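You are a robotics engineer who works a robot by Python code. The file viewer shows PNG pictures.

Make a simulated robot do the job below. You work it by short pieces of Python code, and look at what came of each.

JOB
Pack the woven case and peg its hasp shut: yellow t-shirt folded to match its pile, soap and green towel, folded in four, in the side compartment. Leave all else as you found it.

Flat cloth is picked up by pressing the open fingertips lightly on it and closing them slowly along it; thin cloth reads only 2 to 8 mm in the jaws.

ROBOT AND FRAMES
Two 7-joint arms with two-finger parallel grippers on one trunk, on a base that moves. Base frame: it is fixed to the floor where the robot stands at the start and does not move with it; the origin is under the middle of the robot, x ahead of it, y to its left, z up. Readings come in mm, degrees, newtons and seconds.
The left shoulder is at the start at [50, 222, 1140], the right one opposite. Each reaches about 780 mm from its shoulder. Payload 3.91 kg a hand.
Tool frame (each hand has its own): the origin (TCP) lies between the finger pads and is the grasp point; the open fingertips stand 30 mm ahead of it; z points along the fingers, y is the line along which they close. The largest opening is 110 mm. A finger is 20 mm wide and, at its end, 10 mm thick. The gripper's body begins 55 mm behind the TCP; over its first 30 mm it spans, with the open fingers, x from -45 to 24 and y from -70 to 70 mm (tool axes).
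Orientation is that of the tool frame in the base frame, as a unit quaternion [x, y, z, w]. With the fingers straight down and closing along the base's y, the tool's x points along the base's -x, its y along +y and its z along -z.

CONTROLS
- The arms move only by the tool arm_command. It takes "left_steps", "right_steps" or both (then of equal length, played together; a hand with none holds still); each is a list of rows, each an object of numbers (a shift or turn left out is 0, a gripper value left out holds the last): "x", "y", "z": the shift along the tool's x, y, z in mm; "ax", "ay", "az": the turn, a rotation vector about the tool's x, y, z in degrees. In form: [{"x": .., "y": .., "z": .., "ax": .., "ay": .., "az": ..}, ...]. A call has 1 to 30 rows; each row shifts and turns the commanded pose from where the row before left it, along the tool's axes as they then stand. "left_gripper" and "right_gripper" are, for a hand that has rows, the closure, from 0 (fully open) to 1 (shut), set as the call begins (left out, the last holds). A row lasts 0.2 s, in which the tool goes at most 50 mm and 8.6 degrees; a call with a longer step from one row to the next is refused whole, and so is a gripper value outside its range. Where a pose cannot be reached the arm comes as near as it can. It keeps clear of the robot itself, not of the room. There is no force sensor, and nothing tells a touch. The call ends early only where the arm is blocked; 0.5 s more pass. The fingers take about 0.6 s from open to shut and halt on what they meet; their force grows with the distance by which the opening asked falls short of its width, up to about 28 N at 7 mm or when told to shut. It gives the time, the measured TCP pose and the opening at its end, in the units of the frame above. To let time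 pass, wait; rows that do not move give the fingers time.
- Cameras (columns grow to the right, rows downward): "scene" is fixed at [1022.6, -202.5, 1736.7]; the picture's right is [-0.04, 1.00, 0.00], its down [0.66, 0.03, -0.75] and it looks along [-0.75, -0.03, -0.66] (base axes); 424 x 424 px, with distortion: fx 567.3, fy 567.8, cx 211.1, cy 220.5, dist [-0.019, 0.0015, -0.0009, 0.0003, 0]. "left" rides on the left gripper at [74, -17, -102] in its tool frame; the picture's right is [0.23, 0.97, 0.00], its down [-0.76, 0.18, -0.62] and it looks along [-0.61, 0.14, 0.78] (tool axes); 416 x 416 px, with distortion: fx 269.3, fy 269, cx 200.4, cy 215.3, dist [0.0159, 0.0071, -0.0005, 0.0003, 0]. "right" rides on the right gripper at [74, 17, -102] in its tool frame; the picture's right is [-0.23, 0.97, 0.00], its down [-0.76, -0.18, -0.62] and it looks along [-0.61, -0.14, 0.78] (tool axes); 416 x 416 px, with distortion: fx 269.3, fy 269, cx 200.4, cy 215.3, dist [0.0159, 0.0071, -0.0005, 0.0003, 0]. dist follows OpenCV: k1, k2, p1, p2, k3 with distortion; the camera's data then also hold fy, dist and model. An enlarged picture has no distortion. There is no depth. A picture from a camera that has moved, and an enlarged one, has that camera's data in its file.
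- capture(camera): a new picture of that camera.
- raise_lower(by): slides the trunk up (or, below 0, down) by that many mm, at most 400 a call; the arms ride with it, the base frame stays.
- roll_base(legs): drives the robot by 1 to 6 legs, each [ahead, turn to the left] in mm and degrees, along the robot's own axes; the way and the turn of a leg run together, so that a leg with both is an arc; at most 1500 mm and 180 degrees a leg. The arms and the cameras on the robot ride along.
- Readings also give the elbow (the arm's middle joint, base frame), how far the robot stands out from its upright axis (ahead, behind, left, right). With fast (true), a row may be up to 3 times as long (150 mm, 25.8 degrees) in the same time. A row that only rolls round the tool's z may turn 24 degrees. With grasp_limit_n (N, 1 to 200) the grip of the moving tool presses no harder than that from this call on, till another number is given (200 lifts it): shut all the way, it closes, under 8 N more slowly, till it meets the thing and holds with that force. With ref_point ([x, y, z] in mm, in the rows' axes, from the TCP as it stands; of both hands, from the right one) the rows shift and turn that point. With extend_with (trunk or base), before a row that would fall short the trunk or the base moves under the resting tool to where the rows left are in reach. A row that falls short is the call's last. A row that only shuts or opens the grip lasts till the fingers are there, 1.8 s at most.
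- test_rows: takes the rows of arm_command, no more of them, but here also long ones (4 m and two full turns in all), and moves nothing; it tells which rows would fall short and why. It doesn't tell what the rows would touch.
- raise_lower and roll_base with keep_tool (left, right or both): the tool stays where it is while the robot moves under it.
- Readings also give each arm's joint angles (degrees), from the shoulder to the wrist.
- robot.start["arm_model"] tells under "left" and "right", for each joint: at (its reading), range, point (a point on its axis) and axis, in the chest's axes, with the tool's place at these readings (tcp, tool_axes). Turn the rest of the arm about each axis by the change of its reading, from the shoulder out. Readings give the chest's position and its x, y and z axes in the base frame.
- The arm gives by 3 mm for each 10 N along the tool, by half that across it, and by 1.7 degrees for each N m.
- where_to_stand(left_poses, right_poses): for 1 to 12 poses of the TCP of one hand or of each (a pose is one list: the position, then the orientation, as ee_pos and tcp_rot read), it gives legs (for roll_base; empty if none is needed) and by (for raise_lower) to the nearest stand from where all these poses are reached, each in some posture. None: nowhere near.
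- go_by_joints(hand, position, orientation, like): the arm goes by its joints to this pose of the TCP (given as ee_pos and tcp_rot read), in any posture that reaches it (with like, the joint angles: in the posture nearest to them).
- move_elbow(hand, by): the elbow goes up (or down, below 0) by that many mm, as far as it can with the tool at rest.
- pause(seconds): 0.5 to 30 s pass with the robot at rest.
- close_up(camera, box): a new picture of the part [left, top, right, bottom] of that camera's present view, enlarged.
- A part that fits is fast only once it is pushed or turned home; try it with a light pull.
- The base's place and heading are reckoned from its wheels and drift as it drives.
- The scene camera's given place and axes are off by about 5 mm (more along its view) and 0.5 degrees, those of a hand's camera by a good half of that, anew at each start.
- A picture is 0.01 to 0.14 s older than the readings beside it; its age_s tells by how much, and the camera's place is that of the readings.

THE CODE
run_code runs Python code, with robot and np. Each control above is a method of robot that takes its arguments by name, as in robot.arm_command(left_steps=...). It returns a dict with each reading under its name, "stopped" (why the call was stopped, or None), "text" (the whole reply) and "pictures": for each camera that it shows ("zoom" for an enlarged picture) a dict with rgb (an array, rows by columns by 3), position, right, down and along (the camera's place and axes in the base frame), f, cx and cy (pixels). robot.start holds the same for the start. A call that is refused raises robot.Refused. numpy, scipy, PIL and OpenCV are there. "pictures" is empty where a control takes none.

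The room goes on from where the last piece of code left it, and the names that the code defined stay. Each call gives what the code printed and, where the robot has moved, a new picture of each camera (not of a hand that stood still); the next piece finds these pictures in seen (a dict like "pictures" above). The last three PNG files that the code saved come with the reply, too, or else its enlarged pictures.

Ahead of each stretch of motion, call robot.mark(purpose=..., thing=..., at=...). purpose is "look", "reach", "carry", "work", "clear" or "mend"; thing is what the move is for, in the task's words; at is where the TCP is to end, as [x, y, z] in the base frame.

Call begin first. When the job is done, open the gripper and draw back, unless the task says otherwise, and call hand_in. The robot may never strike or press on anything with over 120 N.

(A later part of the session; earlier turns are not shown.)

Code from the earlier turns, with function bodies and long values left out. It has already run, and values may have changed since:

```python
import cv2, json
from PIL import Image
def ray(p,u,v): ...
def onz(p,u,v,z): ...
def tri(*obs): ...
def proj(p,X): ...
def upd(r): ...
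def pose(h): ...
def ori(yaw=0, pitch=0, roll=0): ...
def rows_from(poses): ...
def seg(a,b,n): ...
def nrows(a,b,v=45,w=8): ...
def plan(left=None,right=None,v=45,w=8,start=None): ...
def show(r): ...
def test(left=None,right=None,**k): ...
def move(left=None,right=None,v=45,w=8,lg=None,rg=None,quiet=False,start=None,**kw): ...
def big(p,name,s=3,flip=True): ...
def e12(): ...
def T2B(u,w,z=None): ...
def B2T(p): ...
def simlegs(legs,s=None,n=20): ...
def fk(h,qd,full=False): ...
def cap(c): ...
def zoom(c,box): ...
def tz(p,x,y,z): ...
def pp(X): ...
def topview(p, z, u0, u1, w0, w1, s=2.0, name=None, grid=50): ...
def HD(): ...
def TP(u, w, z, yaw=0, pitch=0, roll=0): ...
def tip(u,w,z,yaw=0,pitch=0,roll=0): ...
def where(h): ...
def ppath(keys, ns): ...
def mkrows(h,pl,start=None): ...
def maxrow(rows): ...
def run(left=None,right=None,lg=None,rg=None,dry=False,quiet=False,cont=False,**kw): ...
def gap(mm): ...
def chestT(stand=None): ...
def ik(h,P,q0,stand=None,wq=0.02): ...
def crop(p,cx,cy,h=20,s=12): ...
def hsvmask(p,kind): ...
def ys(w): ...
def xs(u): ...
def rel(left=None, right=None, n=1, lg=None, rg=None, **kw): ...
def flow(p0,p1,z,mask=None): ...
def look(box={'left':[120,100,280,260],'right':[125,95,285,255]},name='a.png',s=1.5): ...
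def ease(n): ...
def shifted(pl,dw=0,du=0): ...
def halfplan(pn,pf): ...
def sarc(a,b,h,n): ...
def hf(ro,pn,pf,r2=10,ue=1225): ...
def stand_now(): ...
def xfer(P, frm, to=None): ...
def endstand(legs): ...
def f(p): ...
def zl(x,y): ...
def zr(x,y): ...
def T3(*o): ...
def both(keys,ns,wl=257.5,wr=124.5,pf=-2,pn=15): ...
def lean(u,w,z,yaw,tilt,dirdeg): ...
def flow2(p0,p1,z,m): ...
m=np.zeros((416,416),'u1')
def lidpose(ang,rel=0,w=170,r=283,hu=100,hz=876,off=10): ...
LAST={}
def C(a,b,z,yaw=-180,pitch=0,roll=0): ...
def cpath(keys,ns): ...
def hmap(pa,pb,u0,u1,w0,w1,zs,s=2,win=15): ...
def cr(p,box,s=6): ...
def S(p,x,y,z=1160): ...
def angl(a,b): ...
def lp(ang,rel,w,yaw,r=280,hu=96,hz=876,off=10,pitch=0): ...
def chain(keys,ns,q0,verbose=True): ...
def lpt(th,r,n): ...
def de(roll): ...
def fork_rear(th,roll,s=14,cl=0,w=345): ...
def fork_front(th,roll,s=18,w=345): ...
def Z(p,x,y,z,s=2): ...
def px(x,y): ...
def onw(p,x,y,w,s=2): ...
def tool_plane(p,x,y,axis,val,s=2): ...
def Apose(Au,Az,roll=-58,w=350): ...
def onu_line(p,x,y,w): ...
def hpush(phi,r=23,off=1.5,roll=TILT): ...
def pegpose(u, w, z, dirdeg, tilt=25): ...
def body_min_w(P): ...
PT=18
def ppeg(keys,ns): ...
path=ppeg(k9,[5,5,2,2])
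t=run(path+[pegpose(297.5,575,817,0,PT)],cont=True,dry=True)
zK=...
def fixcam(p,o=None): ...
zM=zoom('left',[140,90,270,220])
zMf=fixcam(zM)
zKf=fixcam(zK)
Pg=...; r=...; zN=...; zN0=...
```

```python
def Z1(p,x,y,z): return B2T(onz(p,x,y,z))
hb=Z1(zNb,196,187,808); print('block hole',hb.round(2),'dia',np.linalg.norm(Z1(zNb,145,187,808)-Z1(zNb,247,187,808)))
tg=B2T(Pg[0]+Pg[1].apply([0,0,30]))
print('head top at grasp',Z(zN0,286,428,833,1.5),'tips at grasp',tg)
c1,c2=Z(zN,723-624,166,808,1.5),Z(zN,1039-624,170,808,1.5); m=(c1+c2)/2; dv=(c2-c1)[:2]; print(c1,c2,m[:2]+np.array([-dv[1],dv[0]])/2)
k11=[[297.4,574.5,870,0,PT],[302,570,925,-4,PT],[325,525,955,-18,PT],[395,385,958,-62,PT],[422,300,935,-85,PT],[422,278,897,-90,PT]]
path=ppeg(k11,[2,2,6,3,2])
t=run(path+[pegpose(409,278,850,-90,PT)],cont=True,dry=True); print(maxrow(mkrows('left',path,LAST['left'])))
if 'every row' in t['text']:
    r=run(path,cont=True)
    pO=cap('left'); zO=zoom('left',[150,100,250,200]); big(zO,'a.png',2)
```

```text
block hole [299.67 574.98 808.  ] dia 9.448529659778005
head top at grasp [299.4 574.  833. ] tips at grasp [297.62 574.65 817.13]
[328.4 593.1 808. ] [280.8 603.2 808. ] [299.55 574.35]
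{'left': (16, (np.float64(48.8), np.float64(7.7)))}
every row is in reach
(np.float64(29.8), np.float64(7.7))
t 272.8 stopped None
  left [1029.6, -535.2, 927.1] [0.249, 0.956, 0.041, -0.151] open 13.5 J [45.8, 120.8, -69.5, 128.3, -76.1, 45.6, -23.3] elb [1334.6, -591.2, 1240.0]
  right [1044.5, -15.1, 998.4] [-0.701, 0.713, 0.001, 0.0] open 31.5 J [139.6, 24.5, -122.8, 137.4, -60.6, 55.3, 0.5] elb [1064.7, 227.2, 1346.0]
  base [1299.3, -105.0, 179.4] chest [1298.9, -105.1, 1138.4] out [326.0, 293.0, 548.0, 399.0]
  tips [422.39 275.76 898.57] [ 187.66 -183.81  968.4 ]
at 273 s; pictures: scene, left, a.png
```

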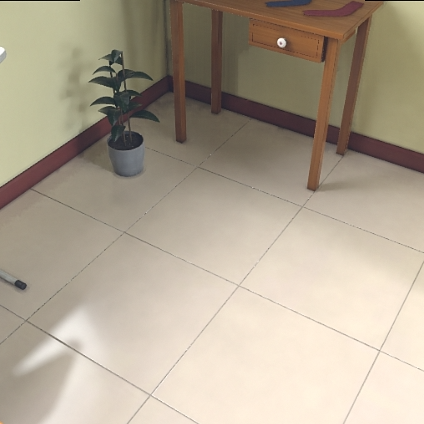

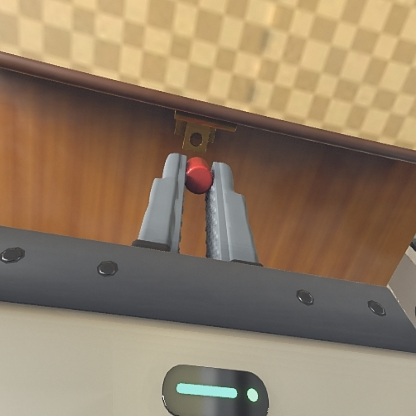

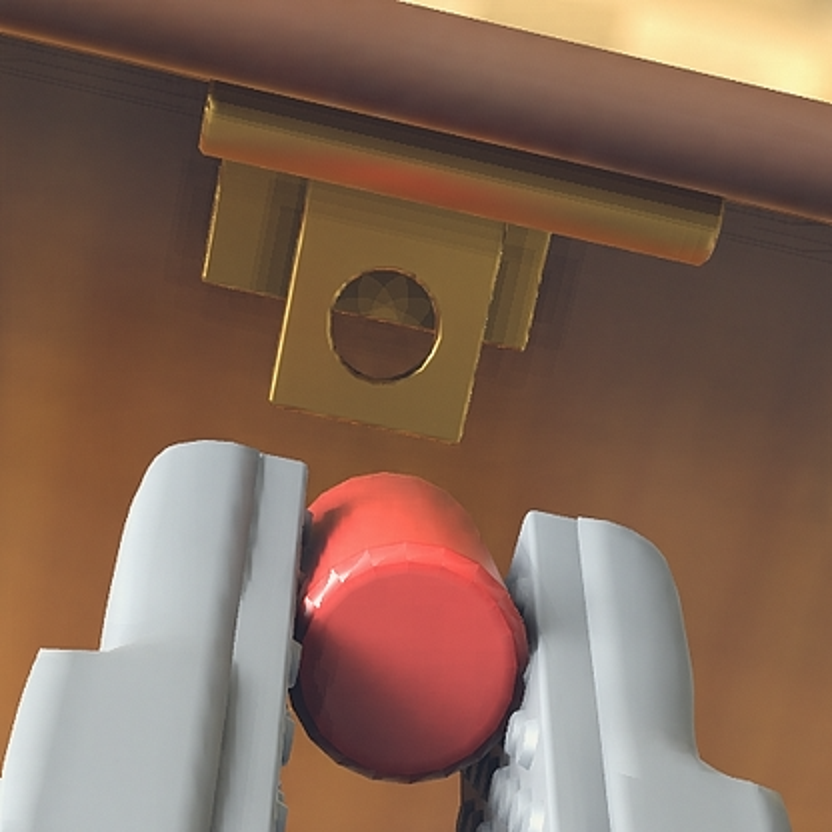

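```python
tn=where('left')
hs=Z(zO,385,325,844); print('hole',hs,'dia',np.linalg.norm(Z(zO,329,325,844)-Z(zO,441,325,844)),'tips',tn)
print('corners',Z(zO,271,402,844),Z(zO,461,443,844))
ht=Z(zO,409,666,tn[2]+16); print('head top',ht,ht-tn,'dia',np.linalg.norm(Z(zO,291,666,tn[2]+16)-Z(zO,528,666,tn[2]+16)))
# draw the supposed peg
im=np.array(Image.fromarray(zO['rgb']).resize((832,832),Image.BICUBIC))
def circ(c,rad,col):
    pts=[T2B(c[0]+rad*np.cos(a),c[1]+rad*np.sin(a),c[2]) for a in np.linspace(0,2*np.pi,40)]
    cv2.polylines(im,[np.round(proj(zO,pts)*2+.5).astype(np.int32)],True,col,1)
ax=tn[:2]+np.array([-0.05,2.0])
circ([*ax,tn[2]+15],7.2,(0,255,0)); circ([*ax,tn[2]-9],7.2,(0,255,255)); circ([*ax,tn[2]-35],3.5,(255,255,0)); circ(hs,4.7,(0,0,255))
Image.fromarray(im).save('a.png')
o=pose('left')[1]; print('tilt err',np.degrees((o*LAST['left'][1].inv()).as_rotvec()), np.degrees((Pg[1]*pegpose(0,0,0,0,PT)[1].inv()).as_rotvec()))
```

```text
hole [408.6 277.6 844. ] dia 9.729337079164237 tips [422.39 275.76 898.57]
corners [417.1 286.  844. ] [417.1 268.7 844. ]
head top [422.3 277.4 914.6] [-0.09  1.64 16.03] dia 14.39513806811171
tilt err [ 0.16 -0.09  0.37] [ 0.07 -0.37  0.2 ]
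at 273 s; pictures: a.png
```

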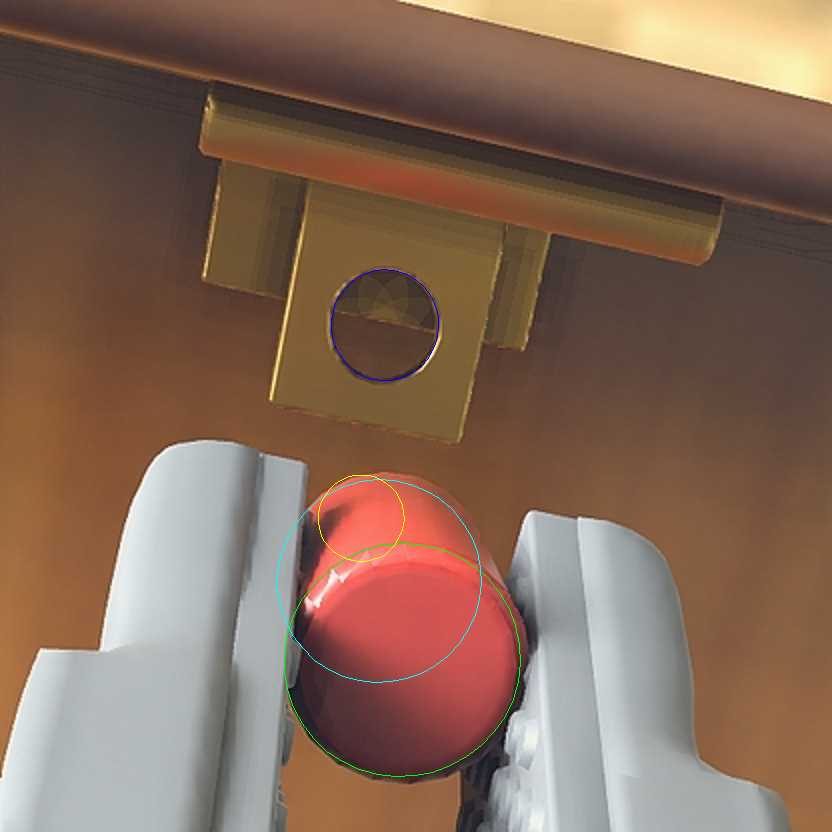

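```python
TG=np.array([408.8,276.1])
cmd=np.array([408.6,277.0,885.])
r=run(ppeg([k11[-1],[410,277,890,-90,PT],[*cmd,-90,PT]],[1,1]),cont=True)
zQ=zoom('left',[150,100,250,200]); tn=where('left')
def overlay(zq,name='a.png'):
    tn=where('left')
    im=np.array(Image.fromarray(zq['rgb']).resize((832,832),Image.BICUBIC))
    def circ(c,rad,col):
        pts=[T2B(c[0]+rad*np.cos(a),c[1]+rad*np.sin(a),c[2]) for a in np.linspace(0,2*np.pi,40)]
        cv2.polylines(im,[np.round(proj(zq,pts)*2+.5).astype(np.int32)],True,col,1)
    ax=tn[:2]+np.array([-0.2,1.5])
    circ([*ax,844],3.5,(255,255,0)); circ(hs,4.7,(0,0,255))
    for c in ([417.1,286,844],[417.1,268.7,844],[398,286,844],[398,268.7,844]): circ(c,.4,(0,255,255))
    Image.fromarray(im).save(name)
overlay(zQ); print(tn-np.r_[TG,0])
```

```text
t 273.6 stopped None
  left [1018.2, -528.9, 914.9] [0.248, 0.956, 0.041, -0.151] open 13.5 J [44.0, 117.3, -68.5, 127.7, -79.7, 44.7, -19.2] elb [1322.8, -603.2, 1229.8]
  right [1044.5, -15.2, 998.4] [-0.701, 0.713, 0.001, 0.0] open 31.5 J [139.6, 24.5, -122.8, 137.4, -60.6, 55.3, 0.5] elb [1064.7, 227.2, 1346.0]
  base [1299.3, -105.0, 179.4] chest [1298.9, -105.2, 1138.4] out [337.0, 293.0, 555.0, 399.0]
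  tips [409.36 275.92 886.37] [ 187.71 -183.72  968.4 ]
[  0.56  -0.18 886.37]
at 274 s; pictures: scene, left, a.png
```

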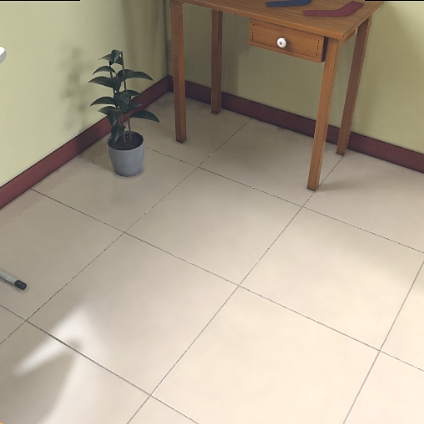

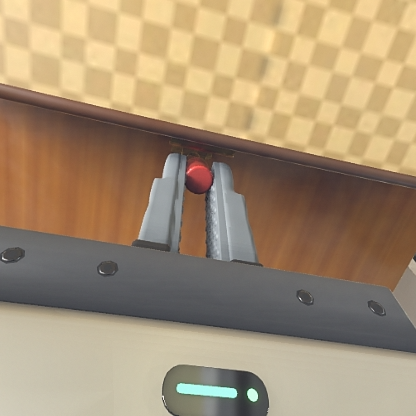

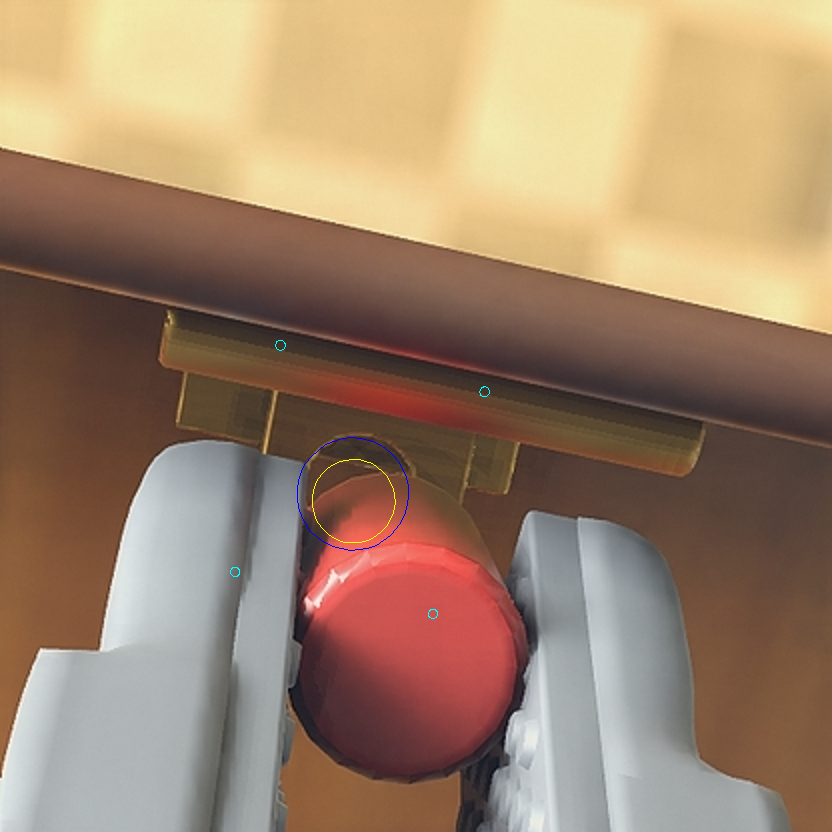

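```python
robot.mark(purpose='work',thing='peg: put it through the staple',at=[float(x) for x in pegpose(408,277,853,-90,PT)[0]])
r=run(ppeg([[*cmd,-90,PT],[407.7,276.9,882,-90,PT],[407.7,276.9,866,-90,PT]],[1,3]),cont=True)
zR=zoom('left',[150,100,250,200]); overlay(zR)
```

```text
t 274.7 stopped None
  left [1017.3, -528.5, 895.6] [0.248, 0.956, 0.041, -0.151] open 13.6 J [42.3, 115.3, -70.5, 126.9, -82.9, 41.7, -17.8] elb [1308.9, -603.9, 1222.3]
  right [1044.5, -15.2, 998.4] [-0.701, 0.713, 0.001, 0.0] open 31.5 J [139.6, 24.5, -122.8, 137.4, -60.6, 55.3, 0.5] elb [1064.7, 227.2, 1346.0]
  base [1299.3, -105.0, 179.4] chest [1298.8, -105.2, 1138.4] out [338.0, 293.0, 558.0, 399.0]
  tips [408.38 276.02 867.07] [ 187.71 -183.72  968.4 ]
at 275 s; pictures: scene, left, a.png
```

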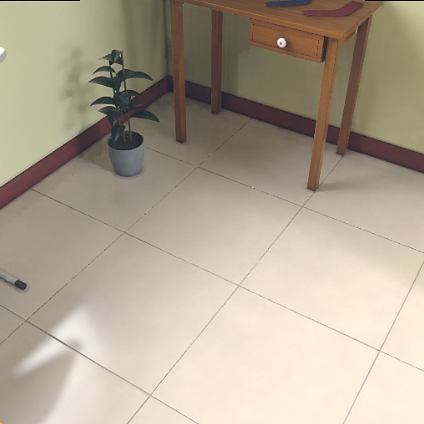

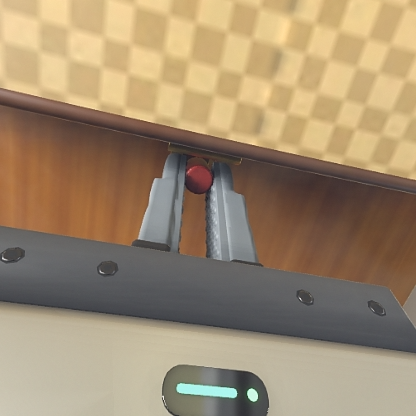

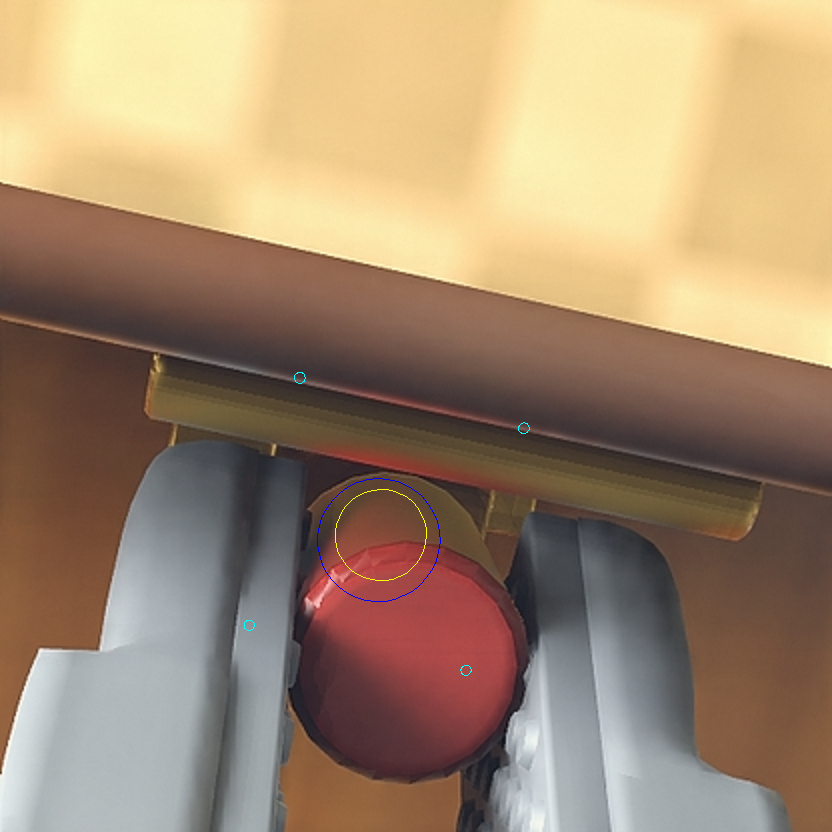

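```python
r=run(ppeg([[407.7,276.9,866,-90,PT],[407.7,276.9,856,-90,PT],[407.7,276.9,851.5,-90,PT]],[2,2]),cont=True)
zT=zoom('left',[150,100,250,200]); Image.fromarray(np.hstack([zR['rgb'],zT['rgb']])).resize((1248,624),Image.BICUBIC).save('a.png')
```

```text
t 275.8 stopped None
  left [1016.4, -527.2, 881.4] [0.248, 0.956, 0.041, -0.151] open 13.6 J [41.0, 113.6, -72.0, 126.2, -85.5, 39.5, -16.5] elb [1304.5, -606.8, 1221.5]
  right [1044.5, -15.2, 998.4] [-0.701, 0.713, 0.001, 0.0] open 31.5 J [139.6, 24.5, -122.8, 137.4, -60.6, 55.3, 0.5] elb [1064.7, 227.2, 1346.0]
  base [1299.3, -105.0, 179.4] chest [1298.9, -105.2, 1138.4] out [338.0, 293.0, 561.0, 399.0]
  tips [406.96 275.33 852.87] [ 187.71 -183.72  968.4 ]
at 276 s; pictures: scene, left, a.png
```

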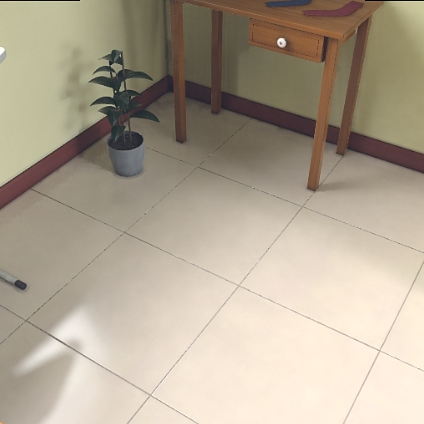

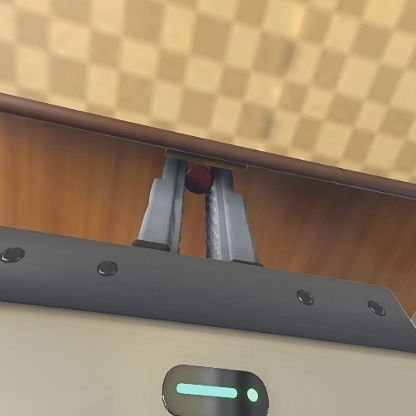

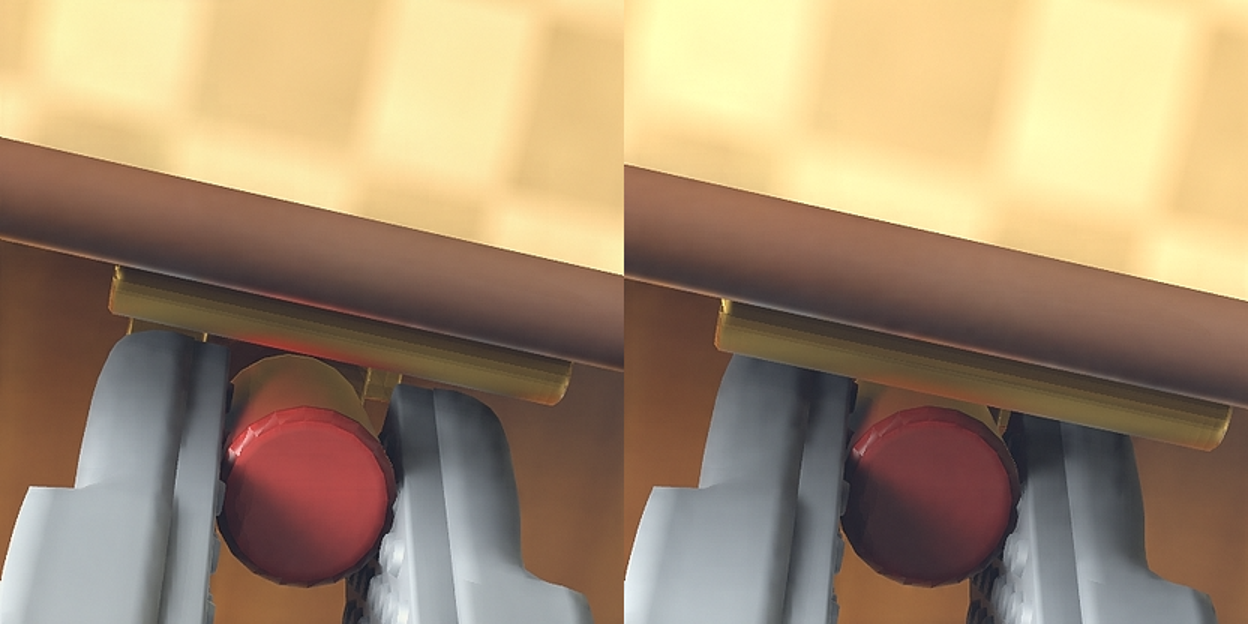

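```python
r=run(ppeg([[407.7,276.9,851.5,-90,PT],[408.1,277.2,848.5,-90,PT]],[2]),cont=True)
zU=zoom('left',[150,100,250,200]); Image.fromarray(np.hstack([zT['rgb'],zU['rgb']])).resize((1248,624),Image.BICUBIC).save('a.png')
```

```text
t 276.4 stopped None
  left [1017.1, -528.1, 879.4] [0.249, 0.956, 0.04, -0.151] open 13.6 J [40.8, 113.3, -72.2, 126.1, -85.9, 39.2, -16.3] elb [1303.0, -606.7, 1216.9]
  right [1044.6, -15.1, 998.5] [-0.701, 0.713, 0.001, 0.0] open 31.5 J [139.6, 24.5, -122.8, 137.4, -60.6, 55.3, 0.5] elb [1063.5, 228.7, 1347.0]
  base [1299.3, -105.0, 179.4] chest [1299.1, -105.0, 1138.5] out [338.0, 293.0, 561.0, 400.0]
  tips [408.03 275.82 850.86] [ 187.75 -183.86  968.5 ]
at 276 s; pictures: scene, a.png
```

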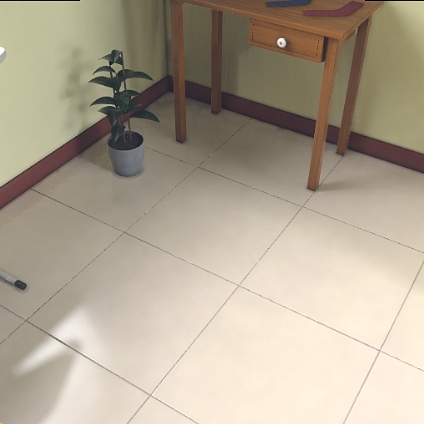

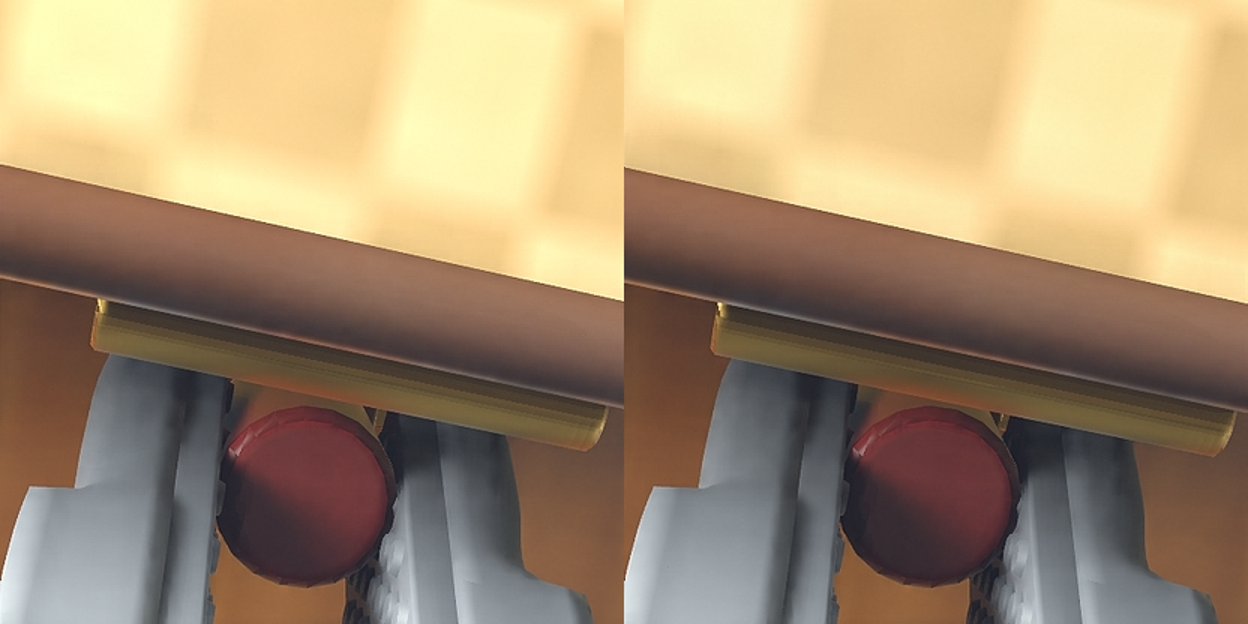

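```python
k12=[[408.1,277.2,848.5,-90,PT],[408.1,277.2,850,-90,PT],[414,277.2,862,-90,PT+2],[450,290,885,-88,32],[495,305,895,-82,46]]
path=ppeg(k12,[1,1,2,3])
t=run(path,cont=True,dry=True)
if 'every row' in t['text']:
    robot.mark(purpose='clear',thing='peg',at=[float(x) for x in path[-1][0]])
    r=run(path[:1],cont=True,lg=gap(45),quiet=True)
    r=run(path[1:],cont=True)
    pV=cap('left'); big(pV,'l.png',2)
    c=proj(pV,T2B(408,278,850))[0]; print(c)
    x0=int(np.clip(c[0]-55,0,306)); y0=int(np.clip(c[1]-55,0,306))
    zV=zoom('left',[x0,y0,x0+110,y0+110]); big(zV,'a.png',2)
```

```text
{'left': (7, (np.float64(24.1), np.float64(6.1)))}
every row is in reach
t 278.7 stopped None
  left [1091.9, -598.2, 918.1] [0.171, 0.904, 0.071, -0.384] open 45.6 J [78.6, 139.6, -107.0, 118.6, -43.4, 38.6, -75.8] elb [1454.4, -538.1, 1174.4]
  right [1044.5, -15.1, 998.4] [-0.701, 0.713, 0.001, 0.0] open 31.5 J [139.6, 24.5, -122.8, 137.4, -60.5, 55.3, 0.5] elb [1066.2, 230.1, 1343.3]
  base [1299.3, -105.0, 179.4] chest [1298.8, -105.0, 1138.4] out [312.0, 293.0, 596.0, 400.0]
  tips [495.6  302.95 897.26] [ 187.66 -183.81  968.4 ]
[252.33  99.26]
at 279 s; pictures: scene, left, l.png, a.png
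```

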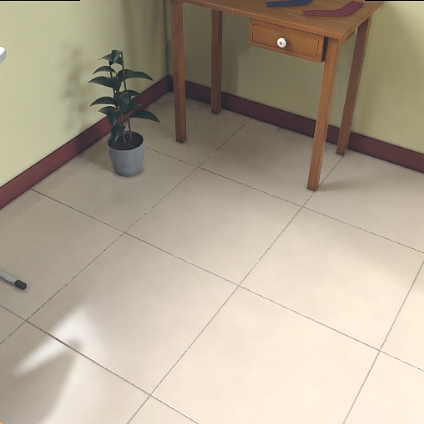

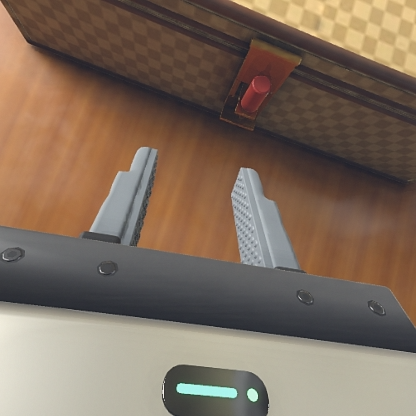

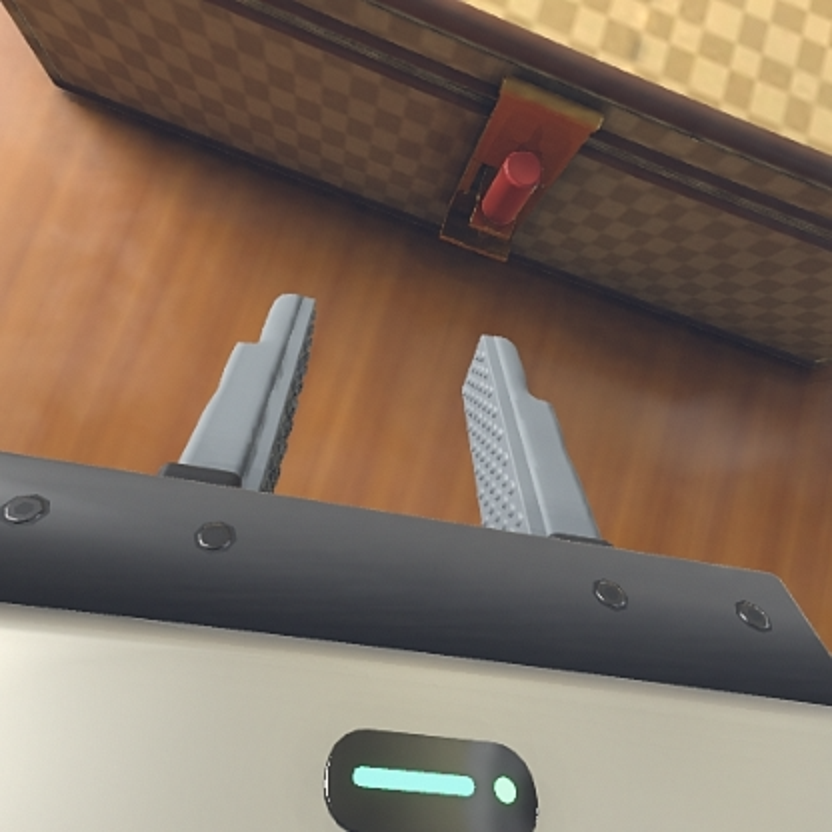

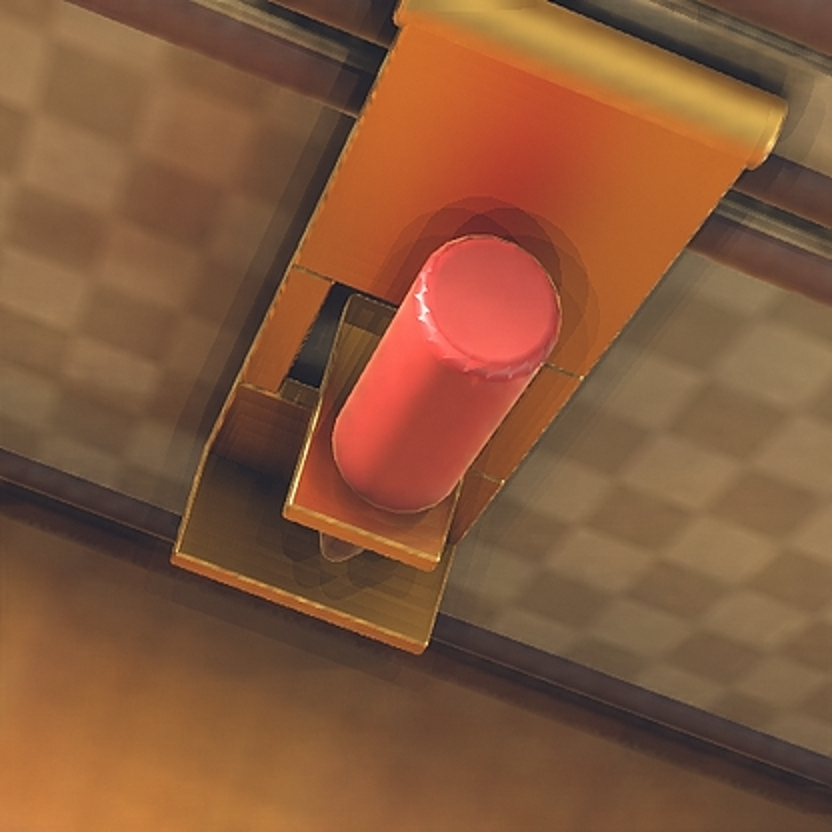

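```python
k13=[k12[-1],[520,330,985,-80,36]]
path=ppeg(k13,[3])
t=run(path,cont=True,dry=True)
if 'every row' in t['text']:
    robot.mark(purpose='clear',thing='woven case',at=[float(x) for x in path[-1][0]])
    r=run(path,cont=True,lg=0.0)
    pW=cap('left'); big(pW,'l.png',2)
    c=proj(pW,T2B(408,278,850))[0]
    x0=int(np.clip(c[0]-40,0,336)); y0=int(np.clip(c[1]-40,0,336))
    big(zoom('left',[x0,y0,x0+80,y0+80]),'a.png',2)
```

```text
{'left': (3, (np.float64(33.1), np.float64(3.4)))}
every row is in reach
t 279.8 stopped None
  left [1097.3, -630.7, 1010.7] [0.156, 0.938, 0.055, -0.305] open 110.1 J [64.4, 142.2, -82.2, 115.7, -42.7, 52.1, -60.7] elb [1443.1, -524.8, 1240.6]
  right [1044.5, -15.2, 998.4] [-0.701, 0.713, 0.001, 0.0] open 31.5 J [139.6, 24.5, -122.7, 137.4, -60.5, 55.4, 0.4] elb [1066.2, 230.1, 1343.3]
  base [1299.3, -105.0, 179.4] chest [1298.9, -105.2, 1138.2] out [312.0, 293.0, 618.0, 399.0]
  tips [520.28 328.44 986.46] [ 187.71 -183.72  968.4 ]
at 280 s; pictures: scene, left, l.png, a.png
```

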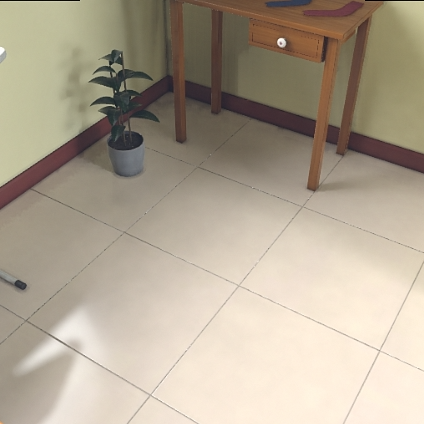

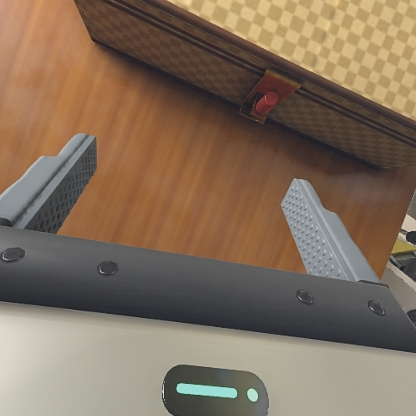

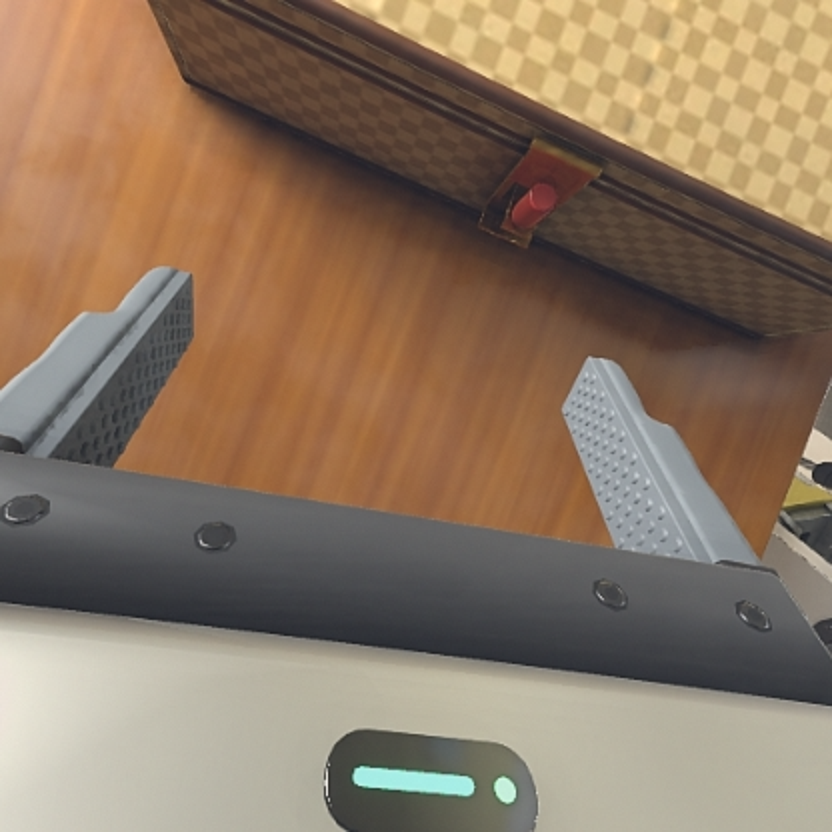

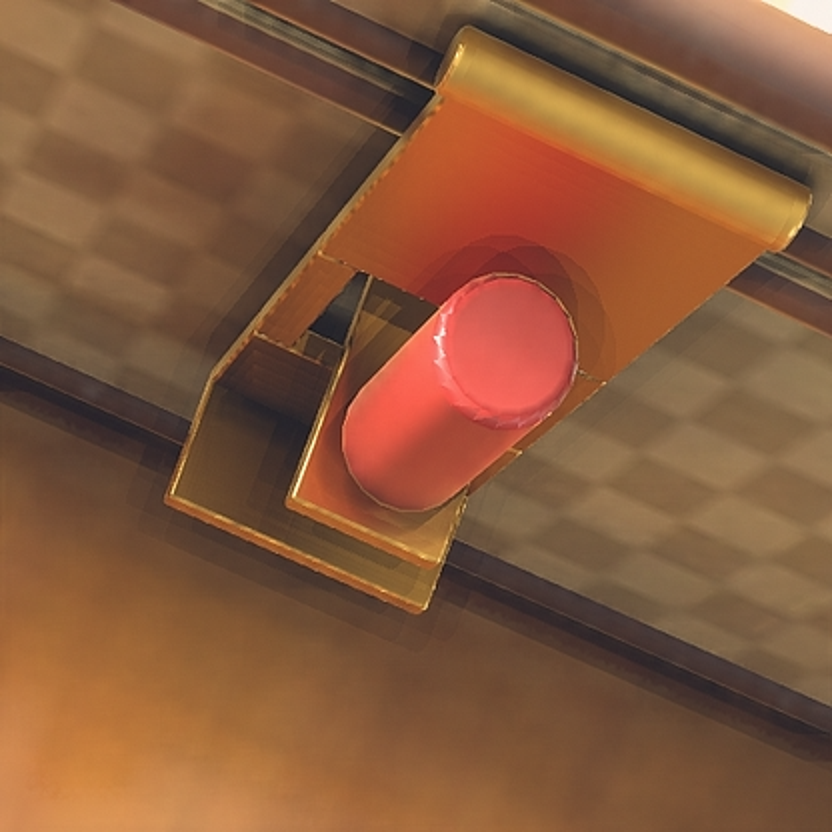

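Request:
hand_in()

```text
Handed in.
```

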